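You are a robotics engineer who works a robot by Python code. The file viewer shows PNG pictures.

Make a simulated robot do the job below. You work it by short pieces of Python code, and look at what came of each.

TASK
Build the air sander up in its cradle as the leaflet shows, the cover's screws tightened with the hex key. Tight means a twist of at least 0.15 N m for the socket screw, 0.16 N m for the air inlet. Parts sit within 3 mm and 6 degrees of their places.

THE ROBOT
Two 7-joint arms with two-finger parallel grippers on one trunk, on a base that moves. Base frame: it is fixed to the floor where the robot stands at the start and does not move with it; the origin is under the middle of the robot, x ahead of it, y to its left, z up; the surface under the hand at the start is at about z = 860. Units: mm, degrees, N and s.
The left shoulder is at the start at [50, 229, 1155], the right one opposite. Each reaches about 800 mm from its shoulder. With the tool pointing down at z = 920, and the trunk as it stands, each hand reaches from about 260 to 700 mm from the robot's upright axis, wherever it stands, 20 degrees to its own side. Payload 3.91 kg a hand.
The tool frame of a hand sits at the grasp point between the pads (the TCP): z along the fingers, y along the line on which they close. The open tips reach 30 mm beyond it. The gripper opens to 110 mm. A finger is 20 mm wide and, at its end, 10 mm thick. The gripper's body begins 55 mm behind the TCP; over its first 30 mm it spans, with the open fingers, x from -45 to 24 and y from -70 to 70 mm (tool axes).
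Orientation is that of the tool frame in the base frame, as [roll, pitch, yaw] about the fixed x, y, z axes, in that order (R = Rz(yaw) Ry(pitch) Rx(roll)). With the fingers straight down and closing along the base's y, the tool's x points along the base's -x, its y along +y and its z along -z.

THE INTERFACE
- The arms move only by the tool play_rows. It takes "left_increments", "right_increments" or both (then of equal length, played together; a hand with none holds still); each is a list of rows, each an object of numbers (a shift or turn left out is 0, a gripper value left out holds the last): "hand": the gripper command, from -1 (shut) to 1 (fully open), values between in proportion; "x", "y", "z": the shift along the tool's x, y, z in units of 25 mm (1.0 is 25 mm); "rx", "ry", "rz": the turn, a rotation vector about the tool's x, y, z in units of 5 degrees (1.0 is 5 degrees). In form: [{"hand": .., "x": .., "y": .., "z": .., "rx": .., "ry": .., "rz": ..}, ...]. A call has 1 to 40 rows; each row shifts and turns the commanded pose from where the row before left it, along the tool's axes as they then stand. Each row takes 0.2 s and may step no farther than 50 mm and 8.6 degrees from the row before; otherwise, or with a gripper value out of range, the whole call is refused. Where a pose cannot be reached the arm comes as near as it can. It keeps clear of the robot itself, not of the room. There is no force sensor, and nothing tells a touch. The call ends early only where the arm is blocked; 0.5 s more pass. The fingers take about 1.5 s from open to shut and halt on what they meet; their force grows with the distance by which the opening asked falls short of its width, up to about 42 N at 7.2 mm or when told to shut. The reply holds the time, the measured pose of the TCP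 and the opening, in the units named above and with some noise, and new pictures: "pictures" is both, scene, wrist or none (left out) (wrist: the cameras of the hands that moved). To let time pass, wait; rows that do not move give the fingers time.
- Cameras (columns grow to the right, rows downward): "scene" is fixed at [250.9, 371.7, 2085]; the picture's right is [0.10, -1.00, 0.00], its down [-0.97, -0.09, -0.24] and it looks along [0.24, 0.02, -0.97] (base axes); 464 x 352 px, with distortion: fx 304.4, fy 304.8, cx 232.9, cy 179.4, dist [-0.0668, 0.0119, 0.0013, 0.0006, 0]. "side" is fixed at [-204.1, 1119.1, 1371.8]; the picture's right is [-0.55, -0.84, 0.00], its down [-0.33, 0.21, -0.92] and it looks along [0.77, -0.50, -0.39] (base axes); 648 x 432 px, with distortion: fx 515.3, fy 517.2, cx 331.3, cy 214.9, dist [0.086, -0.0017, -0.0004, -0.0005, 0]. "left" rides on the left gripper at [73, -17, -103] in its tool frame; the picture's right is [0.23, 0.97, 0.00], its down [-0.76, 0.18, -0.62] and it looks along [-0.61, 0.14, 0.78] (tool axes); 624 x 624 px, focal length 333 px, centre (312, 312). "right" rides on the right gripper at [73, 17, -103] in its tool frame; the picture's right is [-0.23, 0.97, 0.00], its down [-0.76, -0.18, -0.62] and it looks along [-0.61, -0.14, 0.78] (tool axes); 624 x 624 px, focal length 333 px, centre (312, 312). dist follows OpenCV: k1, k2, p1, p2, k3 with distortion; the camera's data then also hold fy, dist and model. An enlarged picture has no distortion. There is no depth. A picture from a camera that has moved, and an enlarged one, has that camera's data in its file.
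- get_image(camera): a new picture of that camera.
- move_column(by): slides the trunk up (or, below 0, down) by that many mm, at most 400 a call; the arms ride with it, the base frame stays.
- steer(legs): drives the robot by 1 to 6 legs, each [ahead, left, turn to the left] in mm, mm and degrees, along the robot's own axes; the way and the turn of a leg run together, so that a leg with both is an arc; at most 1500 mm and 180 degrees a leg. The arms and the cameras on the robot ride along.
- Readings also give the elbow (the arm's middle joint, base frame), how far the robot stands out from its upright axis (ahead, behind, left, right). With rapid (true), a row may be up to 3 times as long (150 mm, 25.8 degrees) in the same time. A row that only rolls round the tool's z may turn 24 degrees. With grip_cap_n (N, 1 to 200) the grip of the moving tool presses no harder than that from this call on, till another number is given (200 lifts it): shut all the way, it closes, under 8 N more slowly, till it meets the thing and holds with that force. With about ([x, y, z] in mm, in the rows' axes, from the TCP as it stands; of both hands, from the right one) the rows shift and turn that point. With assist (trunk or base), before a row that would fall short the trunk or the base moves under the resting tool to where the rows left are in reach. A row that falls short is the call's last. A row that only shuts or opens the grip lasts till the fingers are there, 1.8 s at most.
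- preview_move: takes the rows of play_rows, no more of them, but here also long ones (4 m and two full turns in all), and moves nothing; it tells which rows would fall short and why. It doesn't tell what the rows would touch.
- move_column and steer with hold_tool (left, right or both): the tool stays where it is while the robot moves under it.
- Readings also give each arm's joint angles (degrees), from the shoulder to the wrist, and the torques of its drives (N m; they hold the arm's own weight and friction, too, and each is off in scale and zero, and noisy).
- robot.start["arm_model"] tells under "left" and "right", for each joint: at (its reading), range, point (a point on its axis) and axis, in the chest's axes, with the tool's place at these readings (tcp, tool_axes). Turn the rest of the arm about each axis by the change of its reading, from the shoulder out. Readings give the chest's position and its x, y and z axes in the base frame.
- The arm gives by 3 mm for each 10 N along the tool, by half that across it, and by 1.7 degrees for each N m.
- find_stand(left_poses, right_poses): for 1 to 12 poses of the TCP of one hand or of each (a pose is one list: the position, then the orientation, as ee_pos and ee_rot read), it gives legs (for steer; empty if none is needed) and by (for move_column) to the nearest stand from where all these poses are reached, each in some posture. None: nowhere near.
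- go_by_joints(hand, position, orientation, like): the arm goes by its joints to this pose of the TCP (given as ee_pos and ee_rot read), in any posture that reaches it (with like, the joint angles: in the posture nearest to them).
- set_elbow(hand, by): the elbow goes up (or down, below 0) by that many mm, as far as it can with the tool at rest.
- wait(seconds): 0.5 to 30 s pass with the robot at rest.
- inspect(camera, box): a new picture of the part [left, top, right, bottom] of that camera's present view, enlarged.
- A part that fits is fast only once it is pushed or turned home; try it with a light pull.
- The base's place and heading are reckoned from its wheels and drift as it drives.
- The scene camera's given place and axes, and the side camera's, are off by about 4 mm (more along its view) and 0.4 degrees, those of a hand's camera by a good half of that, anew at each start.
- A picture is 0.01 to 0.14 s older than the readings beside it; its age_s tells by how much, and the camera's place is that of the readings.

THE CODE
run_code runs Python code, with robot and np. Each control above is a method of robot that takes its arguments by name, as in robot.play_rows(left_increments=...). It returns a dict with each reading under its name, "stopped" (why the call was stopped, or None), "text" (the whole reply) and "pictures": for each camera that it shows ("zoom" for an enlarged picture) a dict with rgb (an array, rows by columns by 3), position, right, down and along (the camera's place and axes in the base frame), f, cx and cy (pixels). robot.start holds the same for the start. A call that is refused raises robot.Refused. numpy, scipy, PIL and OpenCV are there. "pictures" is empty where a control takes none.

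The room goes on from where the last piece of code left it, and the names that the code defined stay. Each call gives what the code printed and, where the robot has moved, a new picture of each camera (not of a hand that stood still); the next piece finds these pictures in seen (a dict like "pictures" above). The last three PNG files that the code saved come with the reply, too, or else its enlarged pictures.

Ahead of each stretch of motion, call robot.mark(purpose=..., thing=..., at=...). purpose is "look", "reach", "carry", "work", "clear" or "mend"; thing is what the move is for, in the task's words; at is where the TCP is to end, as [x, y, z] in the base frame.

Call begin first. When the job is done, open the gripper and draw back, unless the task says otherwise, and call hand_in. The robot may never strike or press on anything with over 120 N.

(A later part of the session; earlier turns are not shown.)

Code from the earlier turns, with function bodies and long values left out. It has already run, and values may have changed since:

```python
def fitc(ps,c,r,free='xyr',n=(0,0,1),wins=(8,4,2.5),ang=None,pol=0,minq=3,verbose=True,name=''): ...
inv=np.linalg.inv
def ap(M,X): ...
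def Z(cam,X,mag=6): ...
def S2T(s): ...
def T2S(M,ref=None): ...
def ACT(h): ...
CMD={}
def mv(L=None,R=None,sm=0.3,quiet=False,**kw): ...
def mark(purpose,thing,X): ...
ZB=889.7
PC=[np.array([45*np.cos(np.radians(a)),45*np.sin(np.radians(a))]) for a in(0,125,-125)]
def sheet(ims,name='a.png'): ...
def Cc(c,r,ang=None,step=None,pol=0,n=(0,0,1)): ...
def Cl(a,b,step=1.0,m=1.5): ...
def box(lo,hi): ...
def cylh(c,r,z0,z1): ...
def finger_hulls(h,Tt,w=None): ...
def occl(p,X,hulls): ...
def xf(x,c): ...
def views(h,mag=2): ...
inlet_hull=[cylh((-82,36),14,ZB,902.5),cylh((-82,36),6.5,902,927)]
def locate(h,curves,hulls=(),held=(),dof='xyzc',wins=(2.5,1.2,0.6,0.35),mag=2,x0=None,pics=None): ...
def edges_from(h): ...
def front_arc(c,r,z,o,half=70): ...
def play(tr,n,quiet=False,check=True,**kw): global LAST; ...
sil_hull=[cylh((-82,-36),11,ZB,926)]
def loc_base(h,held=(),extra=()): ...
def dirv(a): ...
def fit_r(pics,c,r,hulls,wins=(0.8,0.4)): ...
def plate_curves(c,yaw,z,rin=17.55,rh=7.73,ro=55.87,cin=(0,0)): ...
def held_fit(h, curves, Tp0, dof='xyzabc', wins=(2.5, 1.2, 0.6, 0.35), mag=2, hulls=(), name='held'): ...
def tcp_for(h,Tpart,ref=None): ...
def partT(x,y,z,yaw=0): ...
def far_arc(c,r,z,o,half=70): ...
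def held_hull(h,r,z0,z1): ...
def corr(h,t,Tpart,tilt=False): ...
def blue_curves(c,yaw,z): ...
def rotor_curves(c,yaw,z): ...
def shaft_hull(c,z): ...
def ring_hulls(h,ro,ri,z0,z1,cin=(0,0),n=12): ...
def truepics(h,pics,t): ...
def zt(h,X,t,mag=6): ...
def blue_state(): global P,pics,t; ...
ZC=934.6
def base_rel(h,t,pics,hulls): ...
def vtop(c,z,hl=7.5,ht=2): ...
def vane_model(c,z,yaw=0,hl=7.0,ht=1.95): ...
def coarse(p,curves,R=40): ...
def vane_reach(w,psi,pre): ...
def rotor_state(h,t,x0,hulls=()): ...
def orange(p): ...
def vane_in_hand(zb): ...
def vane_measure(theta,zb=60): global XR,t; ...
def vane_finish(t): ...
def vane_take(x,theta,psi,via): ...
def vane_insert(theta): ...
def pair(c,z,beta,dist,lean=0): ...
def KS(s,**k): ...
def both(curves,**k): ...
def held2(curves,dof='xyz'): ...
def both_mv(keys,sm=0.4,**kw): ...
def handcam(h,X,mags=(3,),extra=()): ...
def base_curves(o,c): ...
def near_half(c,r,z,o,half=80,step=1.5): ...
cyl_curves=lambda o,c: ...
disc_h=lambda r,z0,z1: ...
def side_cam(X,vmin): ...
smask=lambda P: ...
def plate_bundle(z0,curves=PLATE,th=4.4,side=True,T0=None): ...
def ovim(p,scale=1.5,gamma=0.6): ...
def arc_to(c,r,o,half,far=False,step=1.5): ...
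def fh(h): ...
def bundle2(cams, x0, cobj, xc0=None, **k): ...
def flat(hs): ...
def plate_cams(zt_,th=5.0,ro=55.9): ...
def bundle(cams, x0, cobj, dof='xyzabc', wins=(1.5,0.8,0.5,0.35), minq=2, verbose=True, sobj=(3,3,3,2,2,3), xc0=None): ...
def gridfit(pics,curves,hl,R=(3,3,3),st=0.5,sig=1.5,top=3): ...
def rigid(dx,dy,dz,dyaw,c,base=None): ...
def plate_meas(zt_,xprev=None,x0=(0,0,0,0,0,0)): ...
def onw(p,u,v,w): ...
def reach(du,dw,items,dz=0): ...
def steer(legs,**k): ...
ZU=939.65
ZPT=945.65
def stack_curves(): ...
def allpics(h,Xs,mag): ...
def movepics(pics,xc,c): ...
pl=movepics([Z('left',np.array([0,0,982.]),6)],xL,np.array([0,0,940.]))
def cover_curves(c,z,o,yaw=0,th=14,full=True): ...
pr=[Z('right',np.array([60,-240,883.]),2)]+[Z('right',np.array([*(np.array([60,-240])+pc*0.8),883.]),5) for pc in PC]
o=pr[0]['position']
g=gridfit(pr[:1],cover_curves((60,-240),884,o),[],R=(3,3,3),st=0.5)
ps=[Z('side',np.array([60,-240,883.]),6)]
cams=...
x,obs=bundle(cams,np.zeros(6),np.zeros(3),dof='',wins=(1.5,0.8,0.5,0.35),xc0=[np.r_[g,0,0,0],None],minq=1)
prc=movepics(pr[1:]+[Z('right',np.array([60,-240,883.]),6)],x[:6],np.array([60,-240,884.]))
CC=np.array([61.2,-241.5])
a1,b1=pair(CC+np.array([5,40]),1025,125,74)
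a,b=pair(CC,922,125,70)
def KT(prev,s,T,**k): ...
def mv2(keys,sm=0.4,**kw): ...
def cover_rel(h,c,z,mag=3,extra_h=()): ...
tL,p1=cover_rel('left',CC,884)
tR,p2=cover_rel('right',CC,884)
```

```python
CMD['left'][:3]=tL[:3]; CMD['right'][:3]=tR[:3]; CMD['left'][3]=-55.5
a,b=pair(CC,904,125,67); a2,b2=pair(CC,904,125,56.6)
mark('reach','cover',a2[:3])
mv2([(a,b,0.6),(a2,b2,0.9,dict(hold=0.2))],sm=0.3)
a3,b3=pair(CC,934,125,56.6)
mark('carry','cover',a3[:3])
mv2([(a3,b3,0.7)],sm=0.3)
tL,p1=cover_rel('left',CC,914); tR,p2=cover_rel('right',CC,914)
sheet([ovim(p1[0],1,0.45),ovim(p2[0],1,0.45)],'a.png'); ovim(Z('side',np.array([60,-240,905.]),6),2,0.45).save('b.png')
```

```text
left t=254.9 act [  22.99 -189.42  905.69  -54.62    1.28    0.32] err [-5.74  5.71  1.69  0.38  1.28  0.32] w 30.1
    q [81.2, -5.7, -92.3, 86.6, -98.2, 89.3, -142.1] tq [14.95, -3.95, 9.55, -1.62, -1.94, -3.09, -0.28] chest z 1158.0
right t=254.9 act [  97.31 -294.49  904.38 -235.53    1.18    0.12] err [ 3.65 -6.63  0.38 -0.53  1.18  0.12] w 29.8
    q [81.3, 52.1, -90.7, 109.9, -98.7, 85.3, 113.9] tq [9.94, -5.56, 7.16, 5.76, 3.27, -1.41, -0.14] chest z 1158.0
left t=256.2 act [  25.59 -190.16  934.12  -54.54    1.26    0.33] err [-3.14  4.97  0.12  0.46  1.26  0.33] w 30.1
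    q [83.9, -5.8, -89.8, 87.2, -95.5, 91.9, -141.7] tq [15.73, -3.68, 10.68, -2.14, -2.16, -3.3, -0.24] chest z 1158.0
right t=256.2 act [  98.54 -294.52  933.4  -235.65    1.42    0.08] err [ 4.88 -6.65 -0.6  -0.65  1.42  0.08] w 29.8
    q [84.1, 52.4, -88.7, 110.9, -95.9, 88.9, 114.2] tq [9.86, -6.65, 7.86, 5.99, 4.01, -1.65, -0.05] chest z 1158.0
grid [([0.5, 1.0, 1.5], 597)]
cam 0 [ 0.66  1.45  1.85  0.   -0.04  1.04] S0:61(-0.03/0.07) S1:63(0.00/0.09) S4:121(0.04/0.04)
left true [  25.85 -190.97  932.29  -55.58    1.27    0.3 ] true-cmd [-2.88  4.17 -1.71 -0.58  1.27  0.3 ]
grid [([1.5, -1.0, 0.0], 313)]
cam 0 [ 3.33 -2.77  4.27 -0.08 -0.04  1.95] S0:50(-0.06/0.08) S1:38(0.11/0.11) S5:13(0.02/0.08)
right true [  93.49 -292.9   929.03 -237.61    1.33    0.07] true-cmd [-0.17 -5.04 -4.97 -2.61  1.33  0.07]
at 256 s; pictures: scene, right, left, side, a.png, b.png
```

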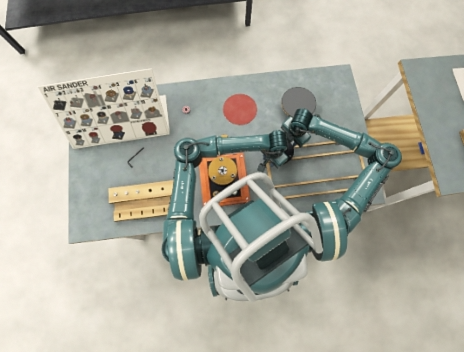

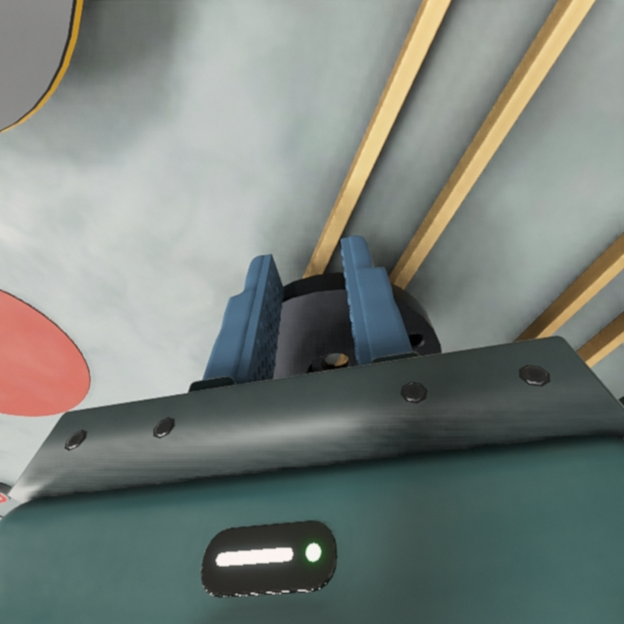

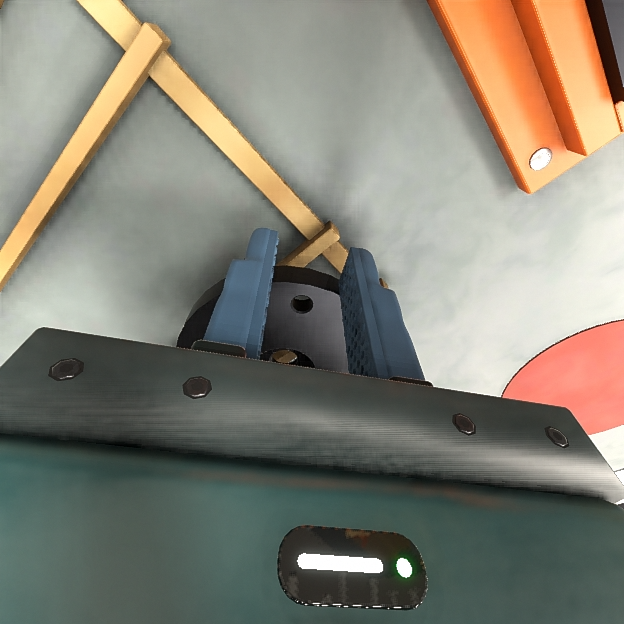

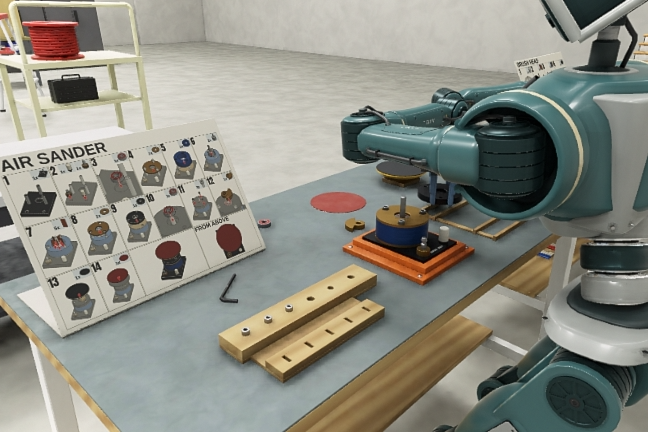

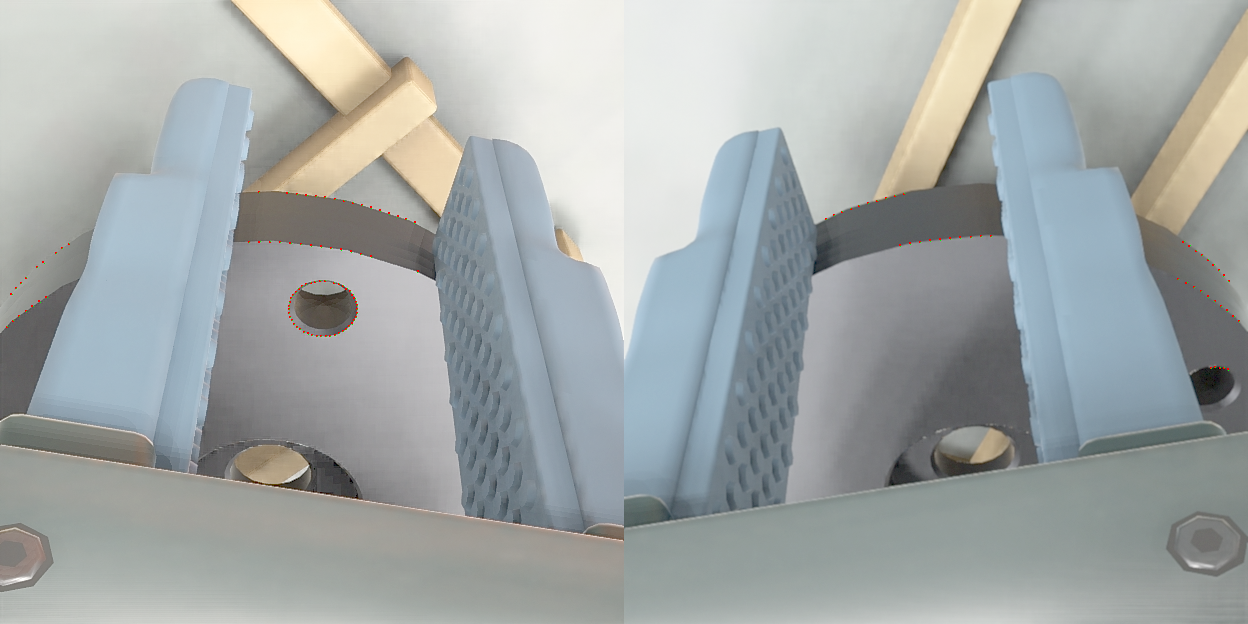

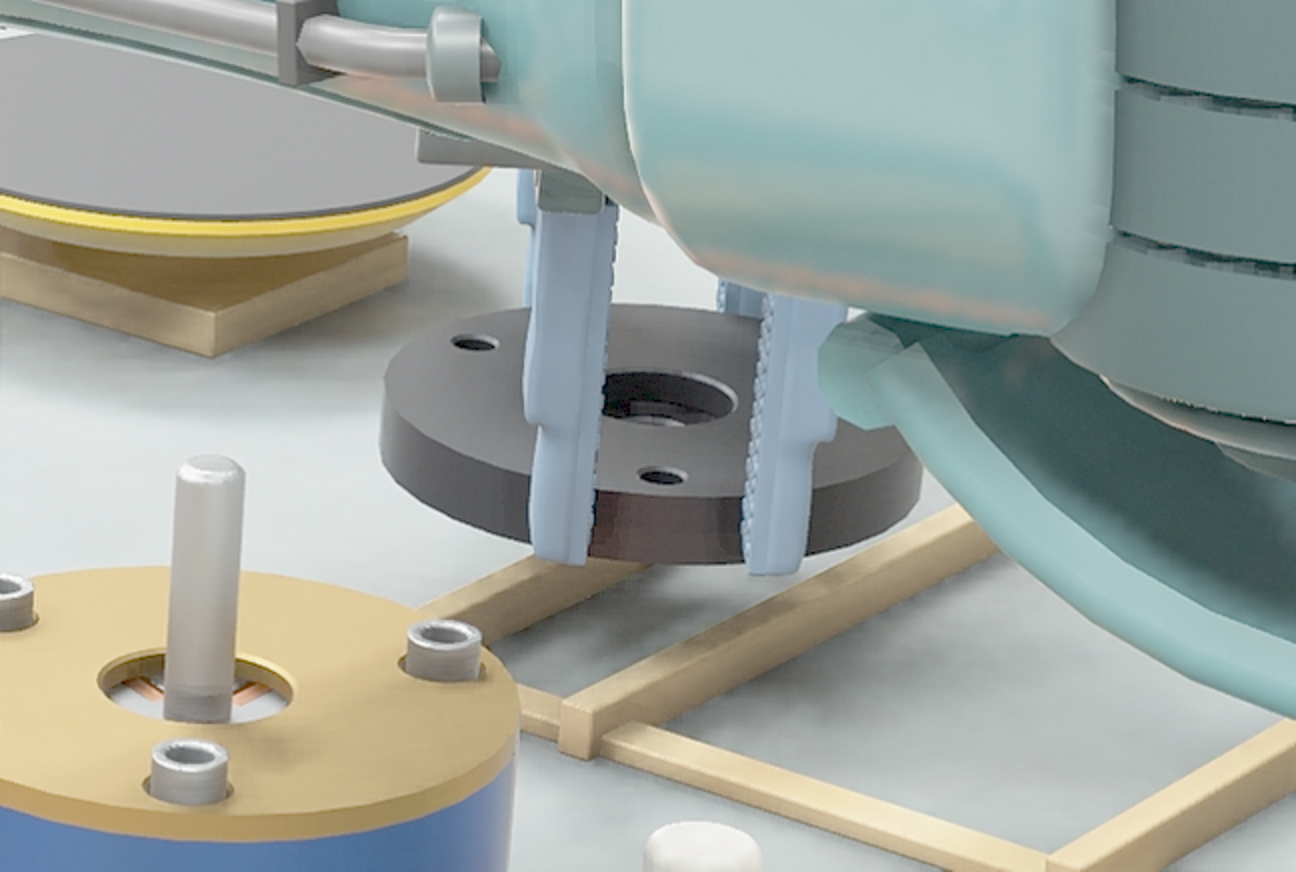

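```python
ks=[(*pair((52,-200),1005,125,56.6),0.7),(*pair((25,-100),1034,125,56.6),0.7),(*pair((0,0),1032,125,56.6),0.8),(*pair((0,0),1024,125,56.6),0.5,dict(hold=0.4))]
mark('carry','cover',ks[-1][0][:3])
mv2(ks,sm=0.5)
def cover_cams(zt_,th=14.0,ro=55.9):
    cams=[]
    for h in ('left','right'):
        s=1 if h=='left' else -1; e=dirv(125)[:2]; sd=dirv(35)[:2]
        pics=[Z(h,np.array([*(s*42*e),zt_-12]),3)]
        pics+= [Z(h,np.array([*(s*20*e+k*45*sd),zt_-15]),3) for k in (-1,1)]
        pics+= [Z(h,np.array([*(s*65*e+k*25*sd),905.]),3) for k in (-1,1)]
        o=pics[0]['position']
        st=[arc_to((-0.05,0.2,ZU),55.9,o,85),arc_to((-0.05,0.2,ZC),55.87,o,45),arc_to((0,0,ZB),55.87,o,45),arc_to((0,0,ZB+5),55.87,o,45)]+list(edges_from(h))+[Cc((*pc,ZPT),6.3) for pc in PC]
        mo=[arc_to((0,0,zt_),ro,o,100),arc_to((0,0,zt_-th),ro,o,50),Cc((0,0,zt_),17.1)]+[Cc((*pc,zt_),5.15) for pc in PC]
        hf=fh(h)
        cams.append(dict(pics=pics,static=st,moving=mo,nf=len(hf),hs=flat(hf+[cylh((0,0),57,zt_-th,zt_),cylh((0,0),54,ZB+1,ZC-1),inlet_hull,sil_hull]),hm=flat(hf+([cylh((0,0),7,zt_-5,983)] if zt_<985 else [])),sig=(3,3,3,0.15,0.15,0.15),c=np.array([0,0,935.])))
    p=Z('side',np.array([0,0,(zt_+900)/2]),6); o=p['position']
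    st=[arc_to((-0.05,0.2,ZU),55.9,o,80),arc_to((-0.05,0.2,ZC),55.87,o,80),arc_to((0,0,ZB),55.87,o,75),arc_to((0,0,ZB+5),55.87,o,75)]
    for k in (-1,1):
        a=np.degrees(np.arctan2(o[1],o[0]))+k*86.8; q=55.85*dirv(a)[:2]
        st.append(Cl(np.array([*q,900.]),np.array([*q,ZC])))
        for pc in PC:
            a=np.degrees(np.arctan2(o[1]-pc[1],o[0]-pc[0]))+k*89.6; q=pc+6.4*dirv(a)[:2]
            st.append(Cl(np.array([*q,ZU]),np.array([*q,945.]),step=0.4,m=0.8))
    mo=[Cc((0,0,zt_),ro),arc_to((0,0,zt_-th),ro,o,85),Cc((0,0,zt_),17.1)]+[Cc((*pc,zt_),5.15) for pc in PC]
    for k in (-1,1):
        a=np.degrees(np.arctan2(o[1],o[0]))+k*86.8; q=55.85*dirv(a)[:2]
        mo.append(Cl(np.array([*q,zt_-th]),np.array([*q,zt_])))
    hf=fh('left')
    cams.append(dict(pics=[p],static=st,moving=mo,hs=flat(hf+[inlet_hull,sil_hull,cylh((0,0),56.5,zt_-th,zt_)]),hm=hf,sig=(3,3,3,0.15,0.15,0.15),c=np.array([0,0,935.])))
    return cams
def cover_meas(zt_,R=3,x0=None):
    cams=cover_cams(zt_); xc0=[]; gs=[]
    for cm in cams[:2]:
        g=gridfit(cm['pics'],cm['static'],cm['hs'],top=1); xc0.append(np.r_[g,0,0,0])
        if x0 is None: gs.append(gridfit(cm['pics'][:3],cm['moving'],cm['hm'],R=(R+1,R+1,R),top=1)-g)
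    if x0 is None: print(gs); x0=np.r_[np.mean(gs,0),0,0,0]
    x,obs=bundle(cams,np.array(x0,float),np.array([0,0,zt_]),wins=(1.3,0.9,0.7,0.5,0.4,0.3),xc0=xc0+[np.array([0.26,-0.37,-0.57,0,0.13,-0.09])],minq=1.2)
    M=xf(x[-6:],np.array([0,0,zt_]))
    for pc in PC: print((ap(M,np.array([[*pc,zt_-14]]))[0]-np.array([*pc,ZPT])).round(2))
    sheet([ovim(cams[0]['pics'][0],1,0.5),ovim(cams[1]['pics'][0],1,0.5),ovim(cams[1]['pics'][1],1,0.5)],'a.png'); ovim(cams[2]['pics'][0],2,0.5).save('c.png')
    return x,cams
x,cams=cover_meas(1004.)
```

```text
left t=259.8 act [ -37.52   50.63 1023.16  -54.27    1.4     0.38] err [-5.06  4.27 -0.84  0.73  1.4   0.38] w 30.3
    q [90.5, 40.5, -78.6, 133.9, -81.0, 99.5, -140.2] tq [11.64, -3.51, 8.3, -3.37, -1.85, -3.41, -0.39] chest z 1163.7
right t=259.8 act [  36.35  -52.56 1022.55 -235.18    1.49    0.28] err [ 3.88 -6.19 -1.45 -0.18  1.49  0.28] w 29.9
    q [93.5, 12.1, -84.4, 103.6, -85.7, 96.7, 147.1] tq [10.78, -6.74, 10.1, 2.24, 1.76, -3.42, 0.09] chest z 1163.7
grid [([0.5, -0.5, 0.5], 2010)]
grid [([-1.0, 0.0, -0.5], 515)]
grid [([1.0, -1.5, 0.0], 1374)]
grid [([1.5, -2.5, 2.5], 312)]
[array([-1.5,  0.5, -1. ]), array([ 0.5, -1. ,  2.5])]
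cam 0 [ 0.71 -0.64 -0.01  0.03  0.11 -0.17] S0:163(-0.02/0.06) S1:72(0.04/0.04) S2:85(-0.20/0.21) S3:156(0.04/0.06) S4:54(0.00/0.01) S6:34(0.01/0.04) S8:136(-0.06/0.09) M0:9(0.00/0.05) M1:5(0.06/0.07) M4:53(-0.06/0.14)
cam 1 [ 0.94 -1.06 -1.01 -0.35  0.02 -0.  ] S0:213(-0.00/0.08) S1:95(0.01/0.07) S2:75(0.09/0.15) S3:161(-0.00/0.12) S5:25(-0.02/0.03) M0:94(-0.04/0.06) M1:99(0.02/0.07) M5:6(-0.03/0.05)
cam 2 [-0.03  0.02 -0.3  -0.04  0.09 -0.13] S0:103(-0.01/0.05) S1:102(-0.02/0.04) S2:30(0.04/0.05) S3:57(0.02/0.06) S4:32(0.04/0.05) S5:9(0.02/0.07) S6:8(-0.16/0.16) S7:8(0.06/0.09) S8:32(-0.00/0.04) S9:10(0.02/0.03) S10:9(-0.25/0.25) S11:10(-0.21/0.25) M0:99(0.02/0.10) M1:17(0.17/0.17) M2:12(-0.23/0.25) M3:10(0.10/0.21) M4:24(-0.07/0.18) M5:13(-0.24/0.24) M6:11(-0.02/0.02) M7:11(0.10/0.10)
obj [-0.42 -0.68 -0.22 -1.33 -0.86 -0.41] sd [0.08 0.08 0.07 0.1  0.12 0.16]
[-0.22 -1.32 44.81]
[ 0.06 -0.83 42.89]
[-0.49 -0.81 44.6 ]
at 260 s; pictures: scene, right, left, side, a.png, c.png
```

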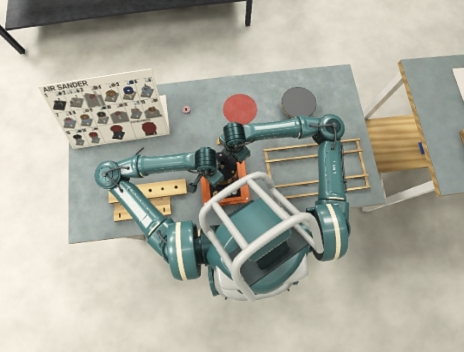

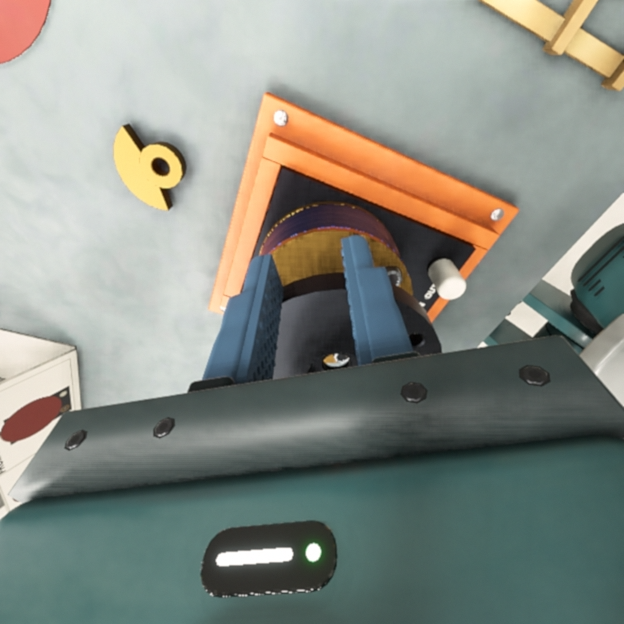

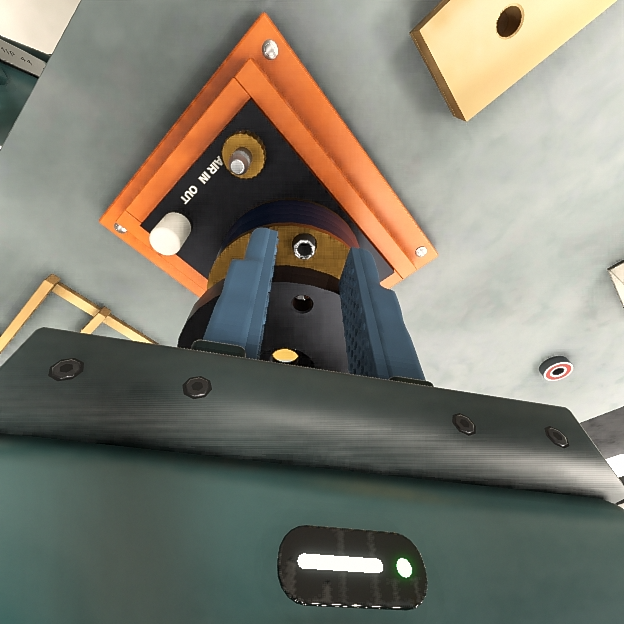

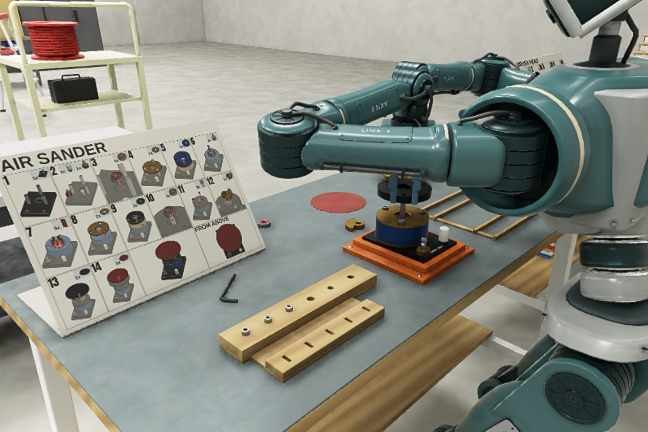

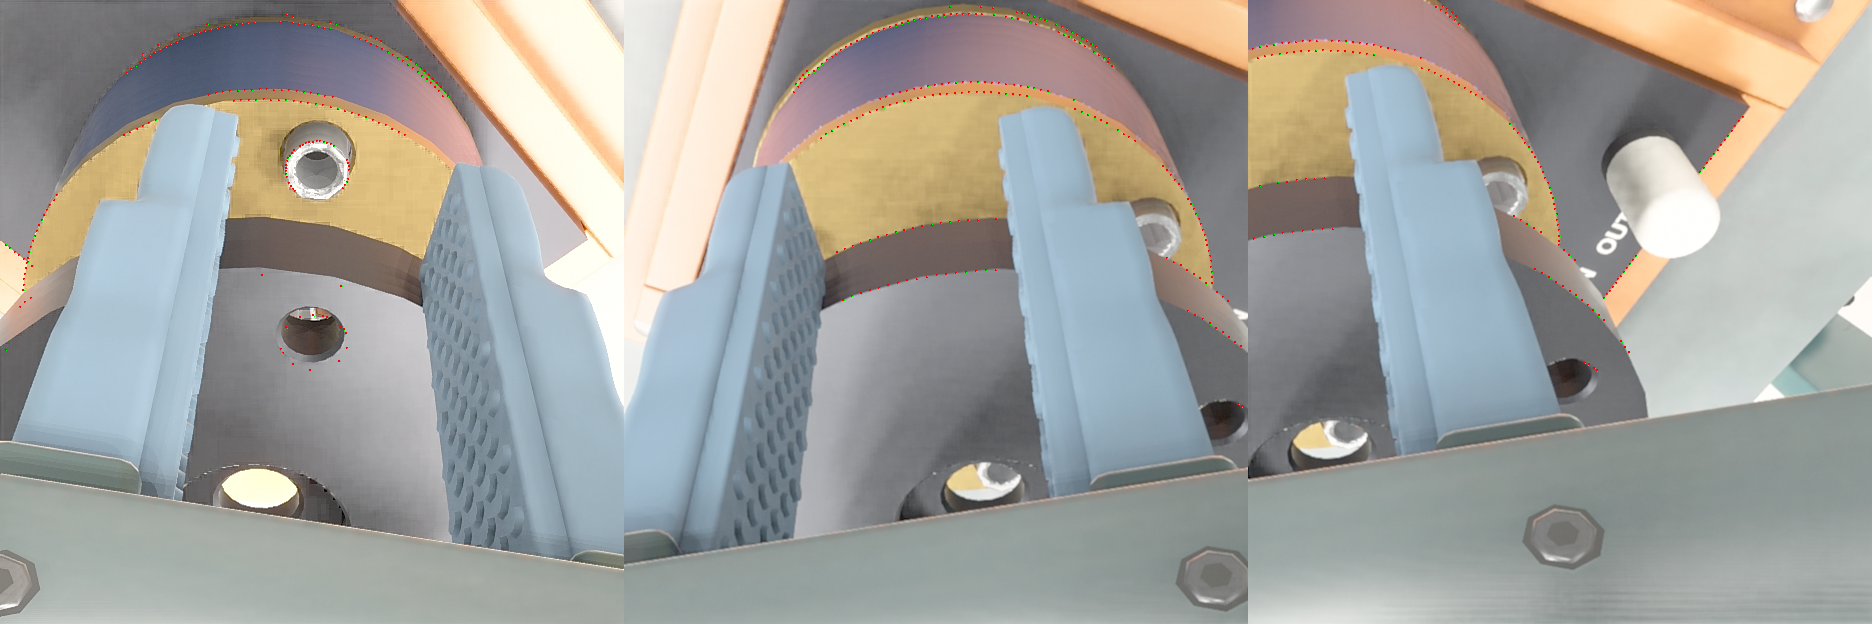

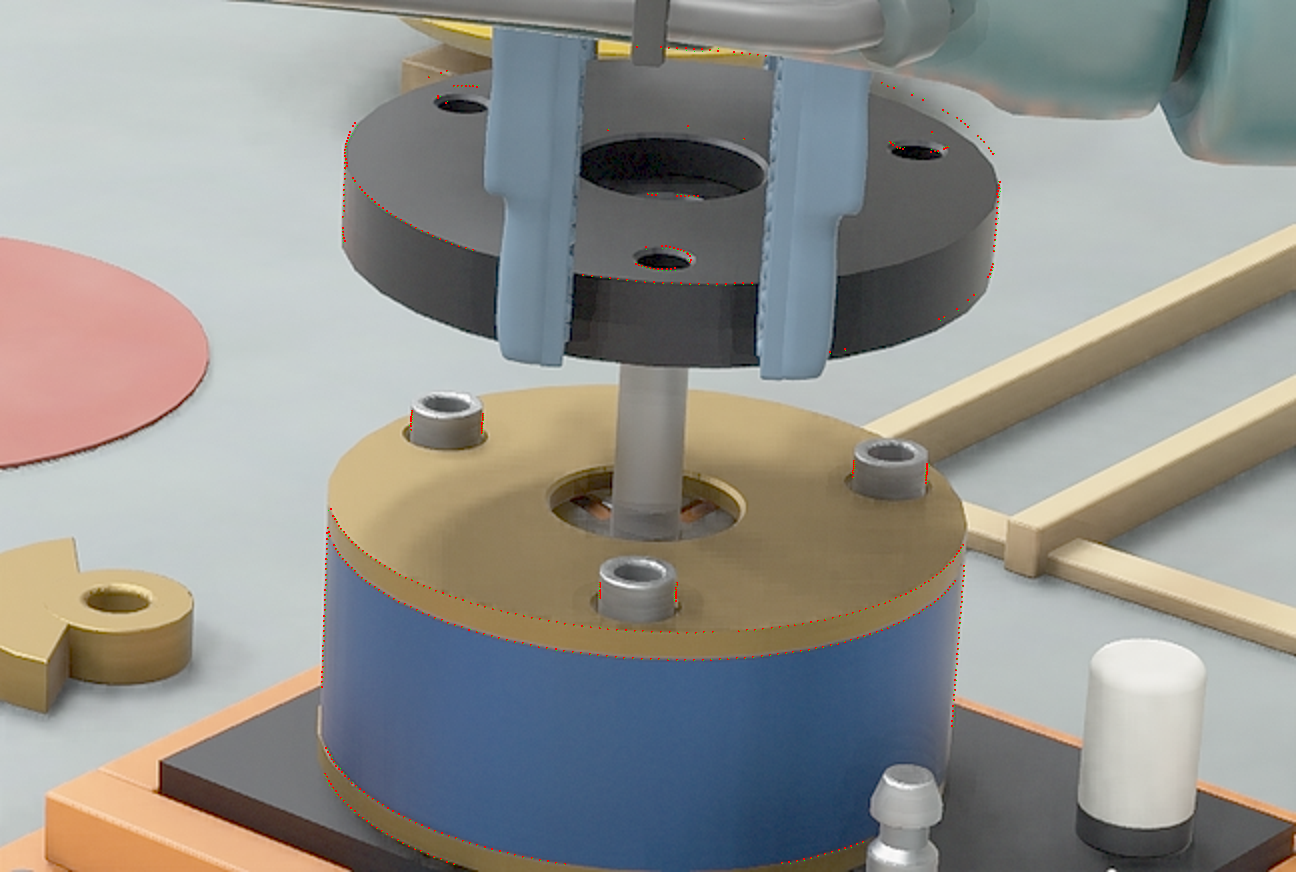

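```python
def cover_meas(zt_,x0=(0,0,0,0,0,0),wins=(2.5,1.8,1.3,0.9,0.7,0.5,0.4,0.3),th=14.):
    cams=cover_cams(zt_,th=th); xc0=[]
    for cm in cams[:2]:
        g=gridfit(cm['pics'],cm['static'],cm['hs'],top=1); xc0.append(np.r_[g,0,0,0])
    xc0.append(np.array([0.1,-0.1,-0.4,0,0.1,-0.1]))
    # cameras first, on the fixed parts
    cs=[dict(c,moving=[]) for c in cams]
    x,obs=bundle(cs,np.zeros(6),np.zeros(3),dof='',wins=(0.8,0.5,0.3),xc0=xc0,minq=1.2,verbose=False)
    xc0=[x[6*i:6*i+6].copy() for i in range(3)]
    cs=[dict(c,static=[],sig=(1e-3,)*6,pics=movepics(c['pics'],xc,c['c'])) for c,xc in zip(cams,xc0)]
    x,obs=bundle(cs,np.array(x0,float),np.array([0,0,zt_]),wins=wins,minq=1.2,verbose=False,sobj=(3,3,3,0.5,0.5,1))
    x,obs=bundle(cams,x[-6:],np.array([0,0,zt_]),wins=(0.5,0.4,0.3),xc0=xc0,minq=1.2)
    M=xf(x[-6:],np.array([0,0,zt_]))
    for pc in PC: print((ap(M,np.array([[*pc,zt_-th]]))[0]-np.array([*pc,ZPT])).round(2))
    sheet([ovim(cams[0]['pics'][0],1,0.5),ovim(cams[1]['pics'][0],1,0.5),ovim(cams[1]['pics'][1],1,0.5)],'a.png'); ovim(cams[2]['pics'][0],2,0.5).save('c.png')
    return x,cams
x,cams=cover_meas(1003.,x0=(-1,0.5,0,0,0,0))
```

```text
grid [([0.5, -0.5, 0.5], 2051)]
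grid [([1.0, -1.5, 0.0], 1391)]
cam 0 [ 0.73 -0.7  -0.18 -0.01  0.12 -0.17] S0:162(-0.03/0.06) S1:72(0.01/0.05) S2:96(-0.19/0.20) S3:157(0.05/0.06) S4:56(0.00/0.02) S6:37(0.02/0.04) S8:123(-0.04/0.08) M0:95(-0.05/0.08) M1:14(0.14/0.14) M4:145(0.06/0.08)
cam 1 [ 0.94 -1.08 -0.96 -0.31  0.01 -0.01] S0:212(-0.02/0.07) S1:95(0.01/0.07) S2:71(0.13/0.16) S3:162(-0.00/0.12) S5:25(-0.03/0.03) M0:106(-0.02/0.07) M1:12(0.14/0.14) M5:9(-0.13/0.14)
cam 2 [ 0.11 -0.17 -0.41 -0.01  0.12 -0.15] S0:105(-0.02/0.05) S1:102(-0.01/0.04) S2:30(0.04/0.08) S3:61(0.02/0.06) S4:31(0.03/0.03) S5:9(-0.01/0.08) S6:8(-0.18/0.18) S7:7(0.03/0.04) S8:31(0.01/0.03) S9:10(0.02/0.02) S10:9(-0.02/0.21) S11:9(-0.16/0.17) M0:163(-0.00/0.05) M1:20(0.30/0.30) M2:99(-0.02/0.03) M3:32(-0.01/0.03) M4:44(0.01/0.03) M5:38(0.01/0.03) M6:11(0.03/0.03) M7:11(0.02/0.03)
obj [-1.26  0.35  0.08  0.01 -0.64  0.62] sd [0.07 0.08 0.06 0.09 0.07 0.1 ]
[-1.11  0.85 43.93]
[-1.5   0.07 43.15]
[-0.7   0.08 43.14]
at 260 s; pictures: a.png, c.png
```

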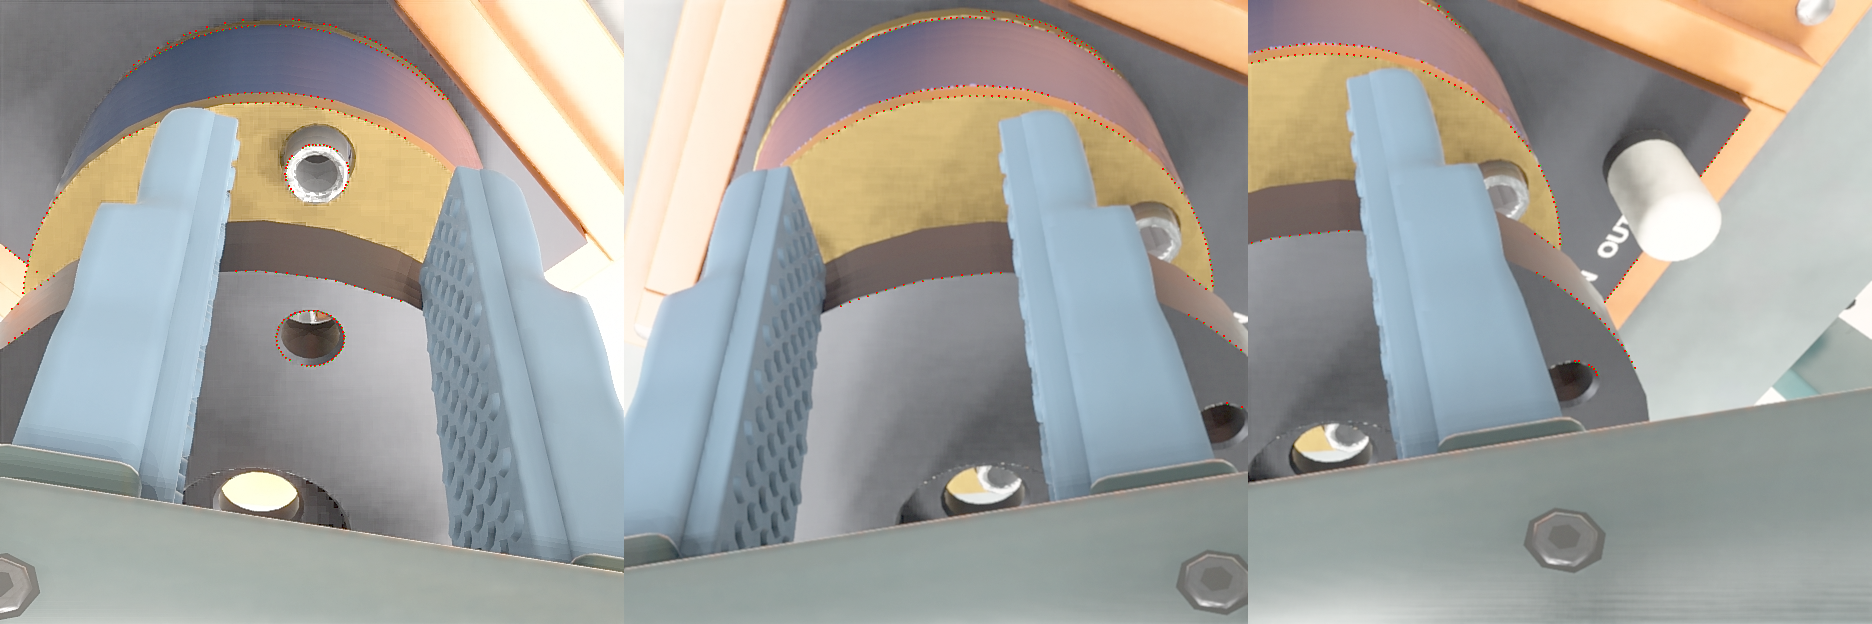

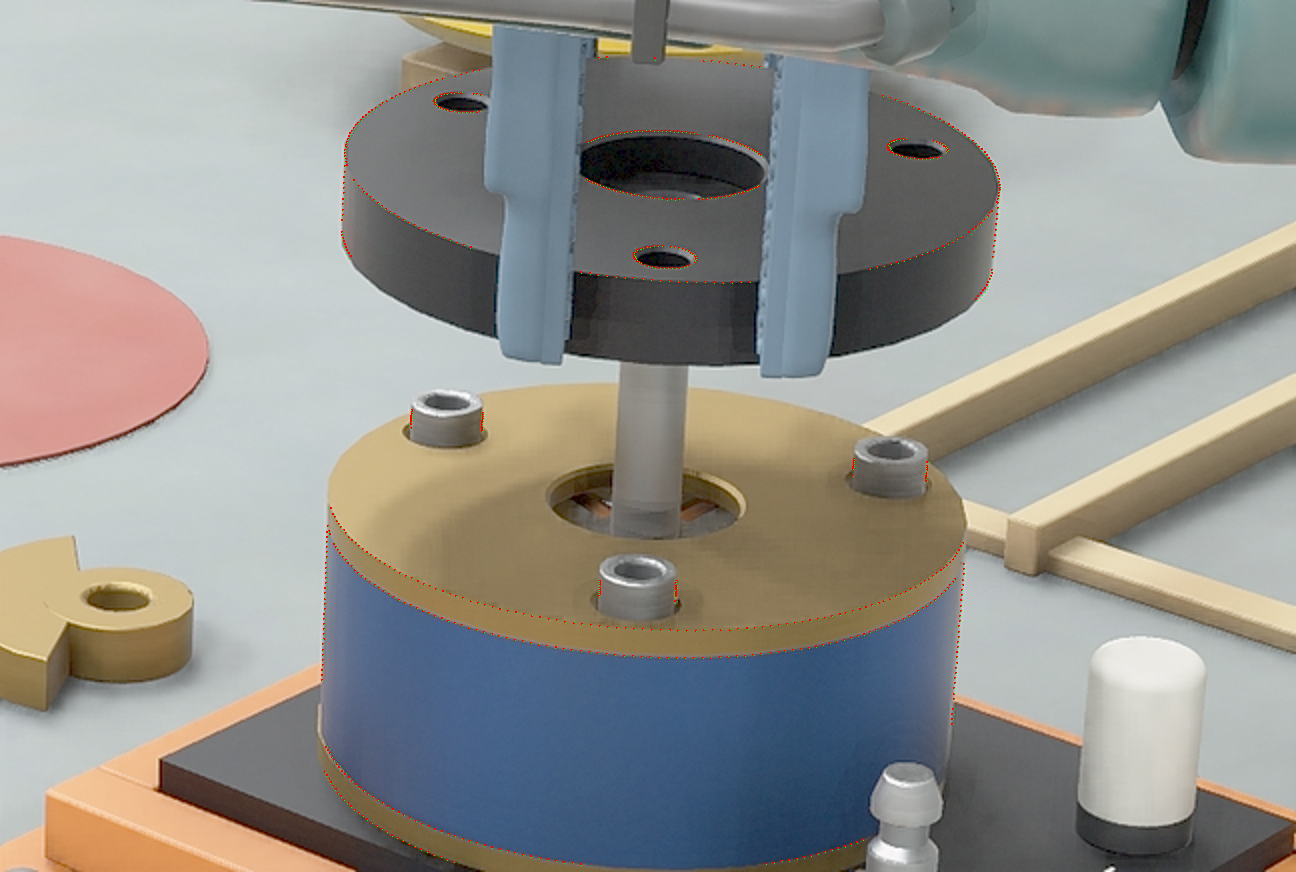

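```python
t1=rigid(1.05,-0.25,-3,-0.55,(-1.26,0.35)); t2=rigid(0,0,-10,0,(0,0),base=t1); t3=rigid(0,0,-36.5,0,(0,0),base=t1)
mark('carry','cover',t3['left'][:3])
mv2([(t1['left'],t1['right'],0.5),(t2['left'],t2['right'],0.8),(t3['left'],t3['right'],1.0,dict(hold=0.3))],sm=0.3)
x,cams=cover_meas(963.6,th=15.)
```

```text
left t=262.8 act [-35.98  51.85 984.93 -54.91   1.35   0.4 ] err [-5.01  5.44  0.43  0.64  1.35  0.4 ] w 30.2
    q [85.6, 41.2, -82.5, 134.6, -88.6, 96.9, -141.7] tq [11.9, -3.94, 8.78, -2.47, -1.78, -3.05, -0.33] chest z 1163.7
right t=262.8 act [  37.7   -53.35  984.88 -235.65    1.42    0.13] err [ 4.63 -6.41  0.38 -0.1   1.42  0.13] w 30.1
    q [90.0, 12.5, -87.8, 104.3, -90.2, 93.4, 147.6] tq [10.35, -6.22, 10.05, 2.77, 1.63, -2.99, 0.03] chest z 1163.7
grid [([0.5, 0.0, 0.0], 1379)]
grid [([3.0, -2.5, 3.0], 1182)]
cam 0 [ 0.54 -0.02 -0.22 -0.02  0.09 -0.13] S0:106(-0.05/0.07) S1:58(-0.01/0.07) S2:68(-0.18/0.19) S3:174(0.05/0.06) S4:38(0.00/0.01) S6:60(0.00/0.03) M0:116(-0.02/0.07) M1:97(-0.02/0.07) M4:191(0.07/0.07)
cam 1 [ 2.51 -2.    1.99 -0.32 -0.22 -0.  ] S0:122(-0.09/0.10) S1:95(-0.06/0.09) S2:206(-0.00/0.06) S3:154(0.07/0.09) S5:18(-0.01/0.01) M0:116(0.02/0.07) M1:100(-0.05/0.09) M5:15(0.00/0.09)
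cam 2 [ 0.17 -0.22 -0.4  -0.05  0.1  -0.11] S0:99(-0.02/0.04) S1:102(-0.00/0.03) S2:76(-0.03/0.09) S3:82(0.07/0.08) S4:32(0.01/0.02) S6:10(-0.13/0.13) S8:32(0.03/0.04) S10:10(0.01/0.02) M0:180(-0.02/0.05) M1:89(-0.02/0.06) M2:99(-0.00/0.05) M3:25(-0.02/0.07) M4:45(0.02/0.03) M5:40(0.01/0.05) M6:12(0.06/0.06) M7:11(0.24/0.27)
obj [ 0.1   0.34  0.84  0.28 -0.71  0.03] sd [0.05 0.05 0.05 0.08 0.07 0.09]
[0.28 0.43 4.35]
[0.27 0.4  3.65]
[0.3 0.4 3.3]
at 263 s; pictures: scene, right, left, side, a.png, c.png
```

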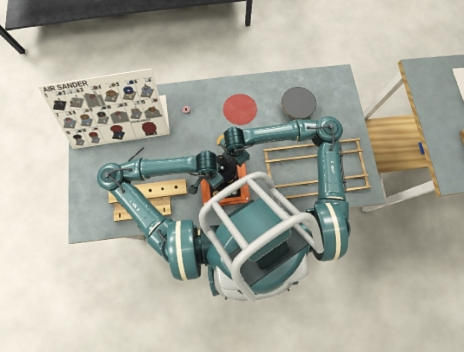

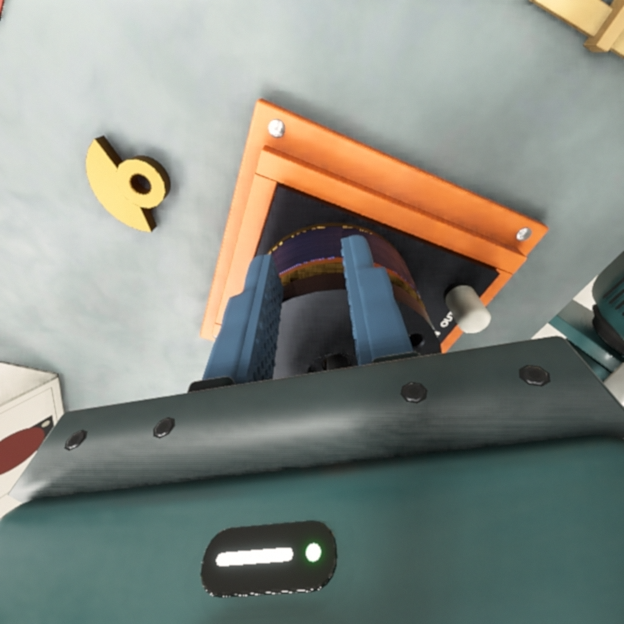

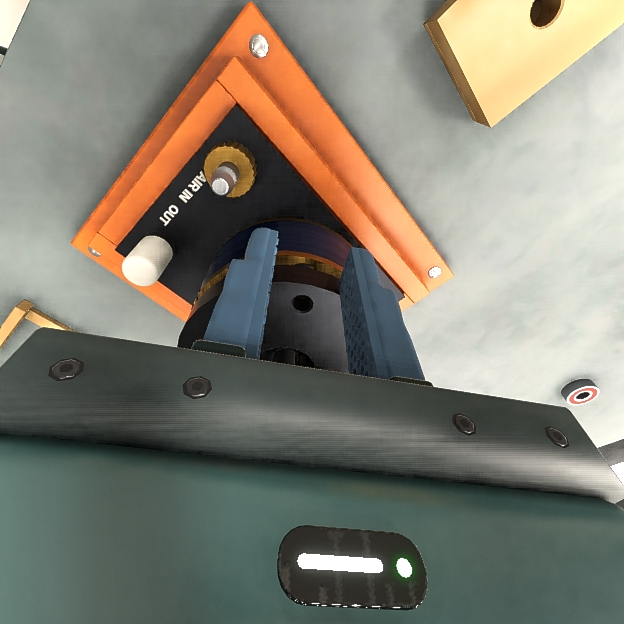

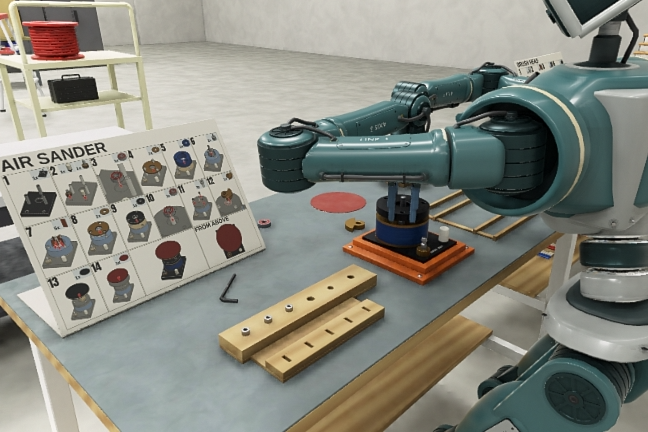

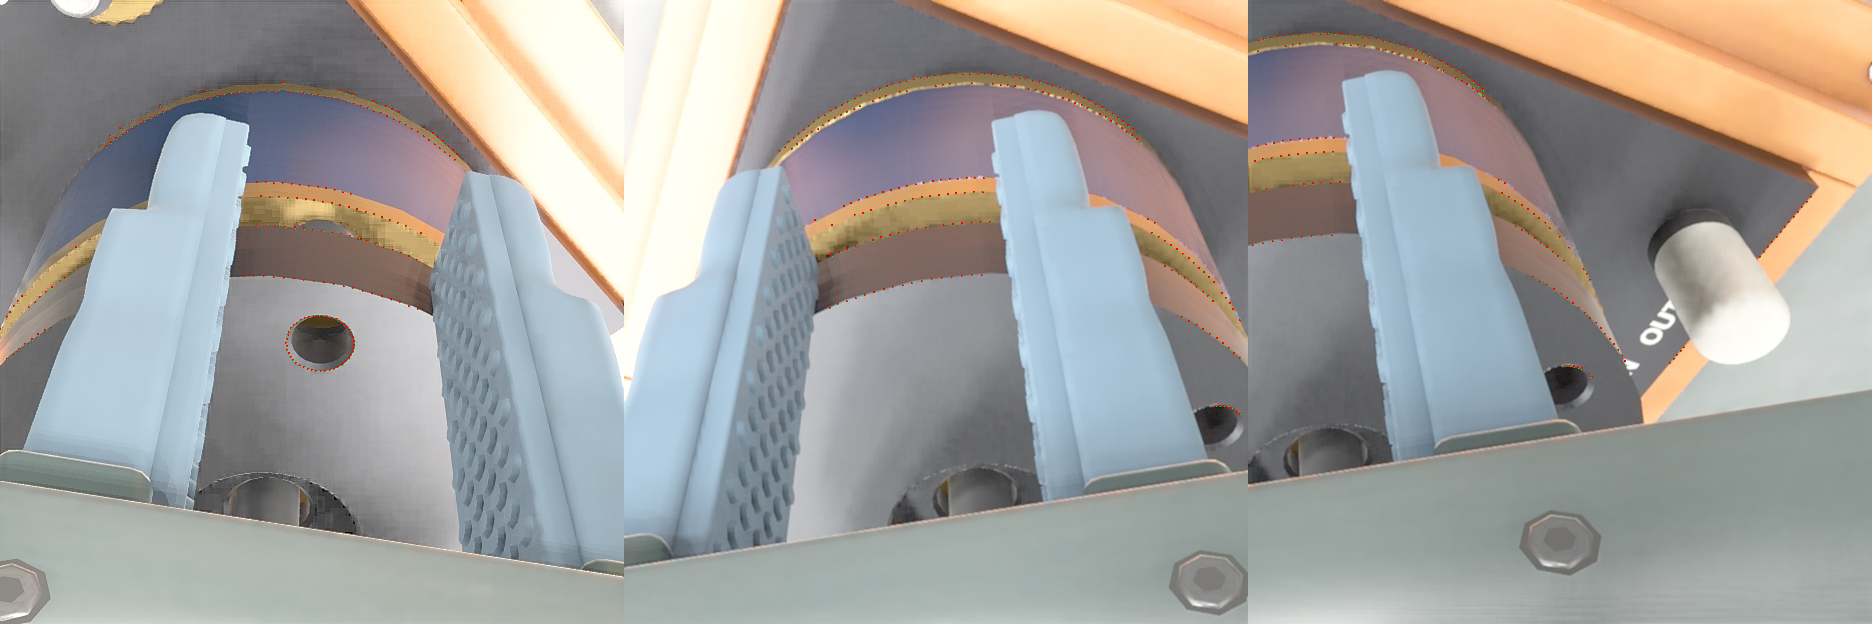

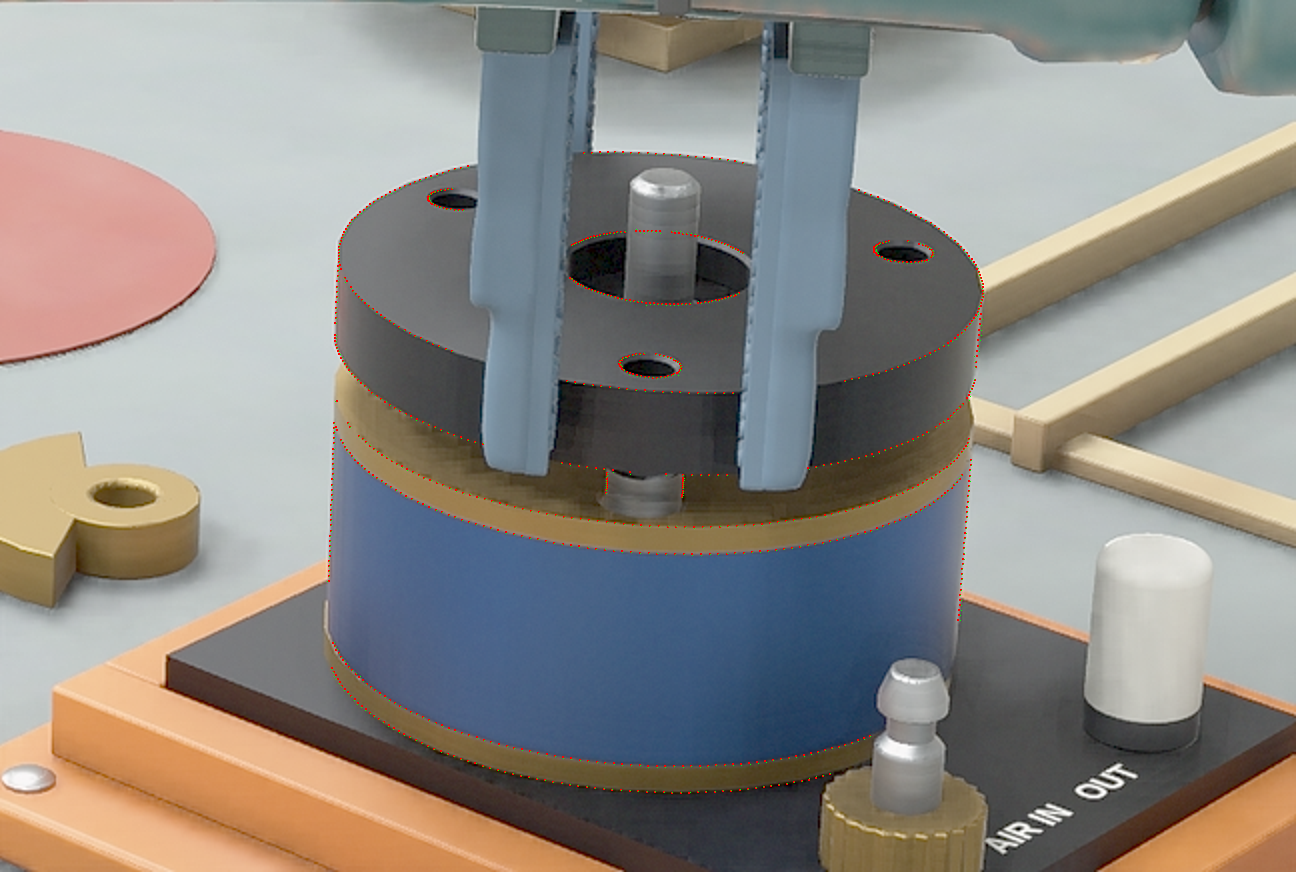

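```python
t1=rigid(-0.28,-0.38,-1.5,0,(0,0)); t2=rigid(0,0,-5.3,0,(0,0),base=t1)
mv2([(t1['left'],t1['right'],0.5,dict(hold=0.3)),(t2['left'],t2['right'],1.0,dict(hold=0.2))],sm=0.3)
x,cams=cover_meas(957.7,th=15.,x0=(0,0,0,0.2,-0.6,0))
```

```text
left t=264.8 act [-35.91  50.49 978.49 -55.03   1.33   0.51] err [-4.66  4.46  0.79  0.52  1.33  0.51] w 30.3
    q [84.8, 41.0, -83.3, 134.6, -90.0, 96.5, -141.7] tq [12.07, -3.65, 8.73, -2.25, -1.85, -3.0, -0.33] chest z 1163.7
right t=264.8 act [  36.95  -53.57  977.04 -235.73    1.46    0.13] err [ 4.17 -6.26 -0.66 -0.18  1.46  0.13] w 30.1
    q [89.3, 12.6, -88.5, 104.6, -91.0, 92.8, 147.8] tq [10.06, -6.84, 10.21, 3.08, 1.67, -2.92, 0.04] chest z 1163.7
grid [([1.0, -1.0, 0.0], 1299)]
grid [([3.0, -2.0, 3.0], 1023)]
cam 0 [ 1.01 -0.93  0.12 -0.02  0.03 -0.21] S0:51(0.01/0.07) S1:54(0.02/0.03) S2:95(-0.15/0.16) S3:24(0.04/0.09) S4:35(-0.03/0.03) S6:65(0.02/0.03) M0:115(-0.03/0.06) M1:96(0.00/0.07) M4:198(0.09/0.09)
cam 1 [ 2.47 -1.76  2.06 -0.24 -0.21  0.03] S0:103(-0.09/0.09) S1:87(-0.01/0.07) S2:174(0.00/0.07) S3:121(0.06/0.09) M0:114(0.01/0.07) M1:89(-0.06/0.09) M5:11(0.08/0.08)
cam 2 [ 0.22 -0.3  -0.46 -0.05  0.09 -0.04] S0:81(-0.04/0.05) S1:101(0.00/0.03) S2:76(-0.03/0.09) S3:82(0.07/0.09) S4:31(0.01/0.02) S8:32(0.01/0.04) M0:174(-0.02/0.05) M1:81(0.00/0.05) M2:93(-0.03/0.05) M3:26(-0.03/0.06) M4:46(0.01/0.03) M5:40(0.00/0.05) M6:12(0.07/0.07) M7:10(0.01/0.07)
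obj [-0.34 -0.38 -0.38  0.38 -0.64 -0.23] sd [0.05 0.05 0.05 0.08 0.07 0.11]
[-0.18 -0.47 -2.82]
[-0.02 -0.18 -3.37]
[-0.32 -0.18 -3.86]
at 265 s; pictures: scene, right, left, side, a.png, c.png
```

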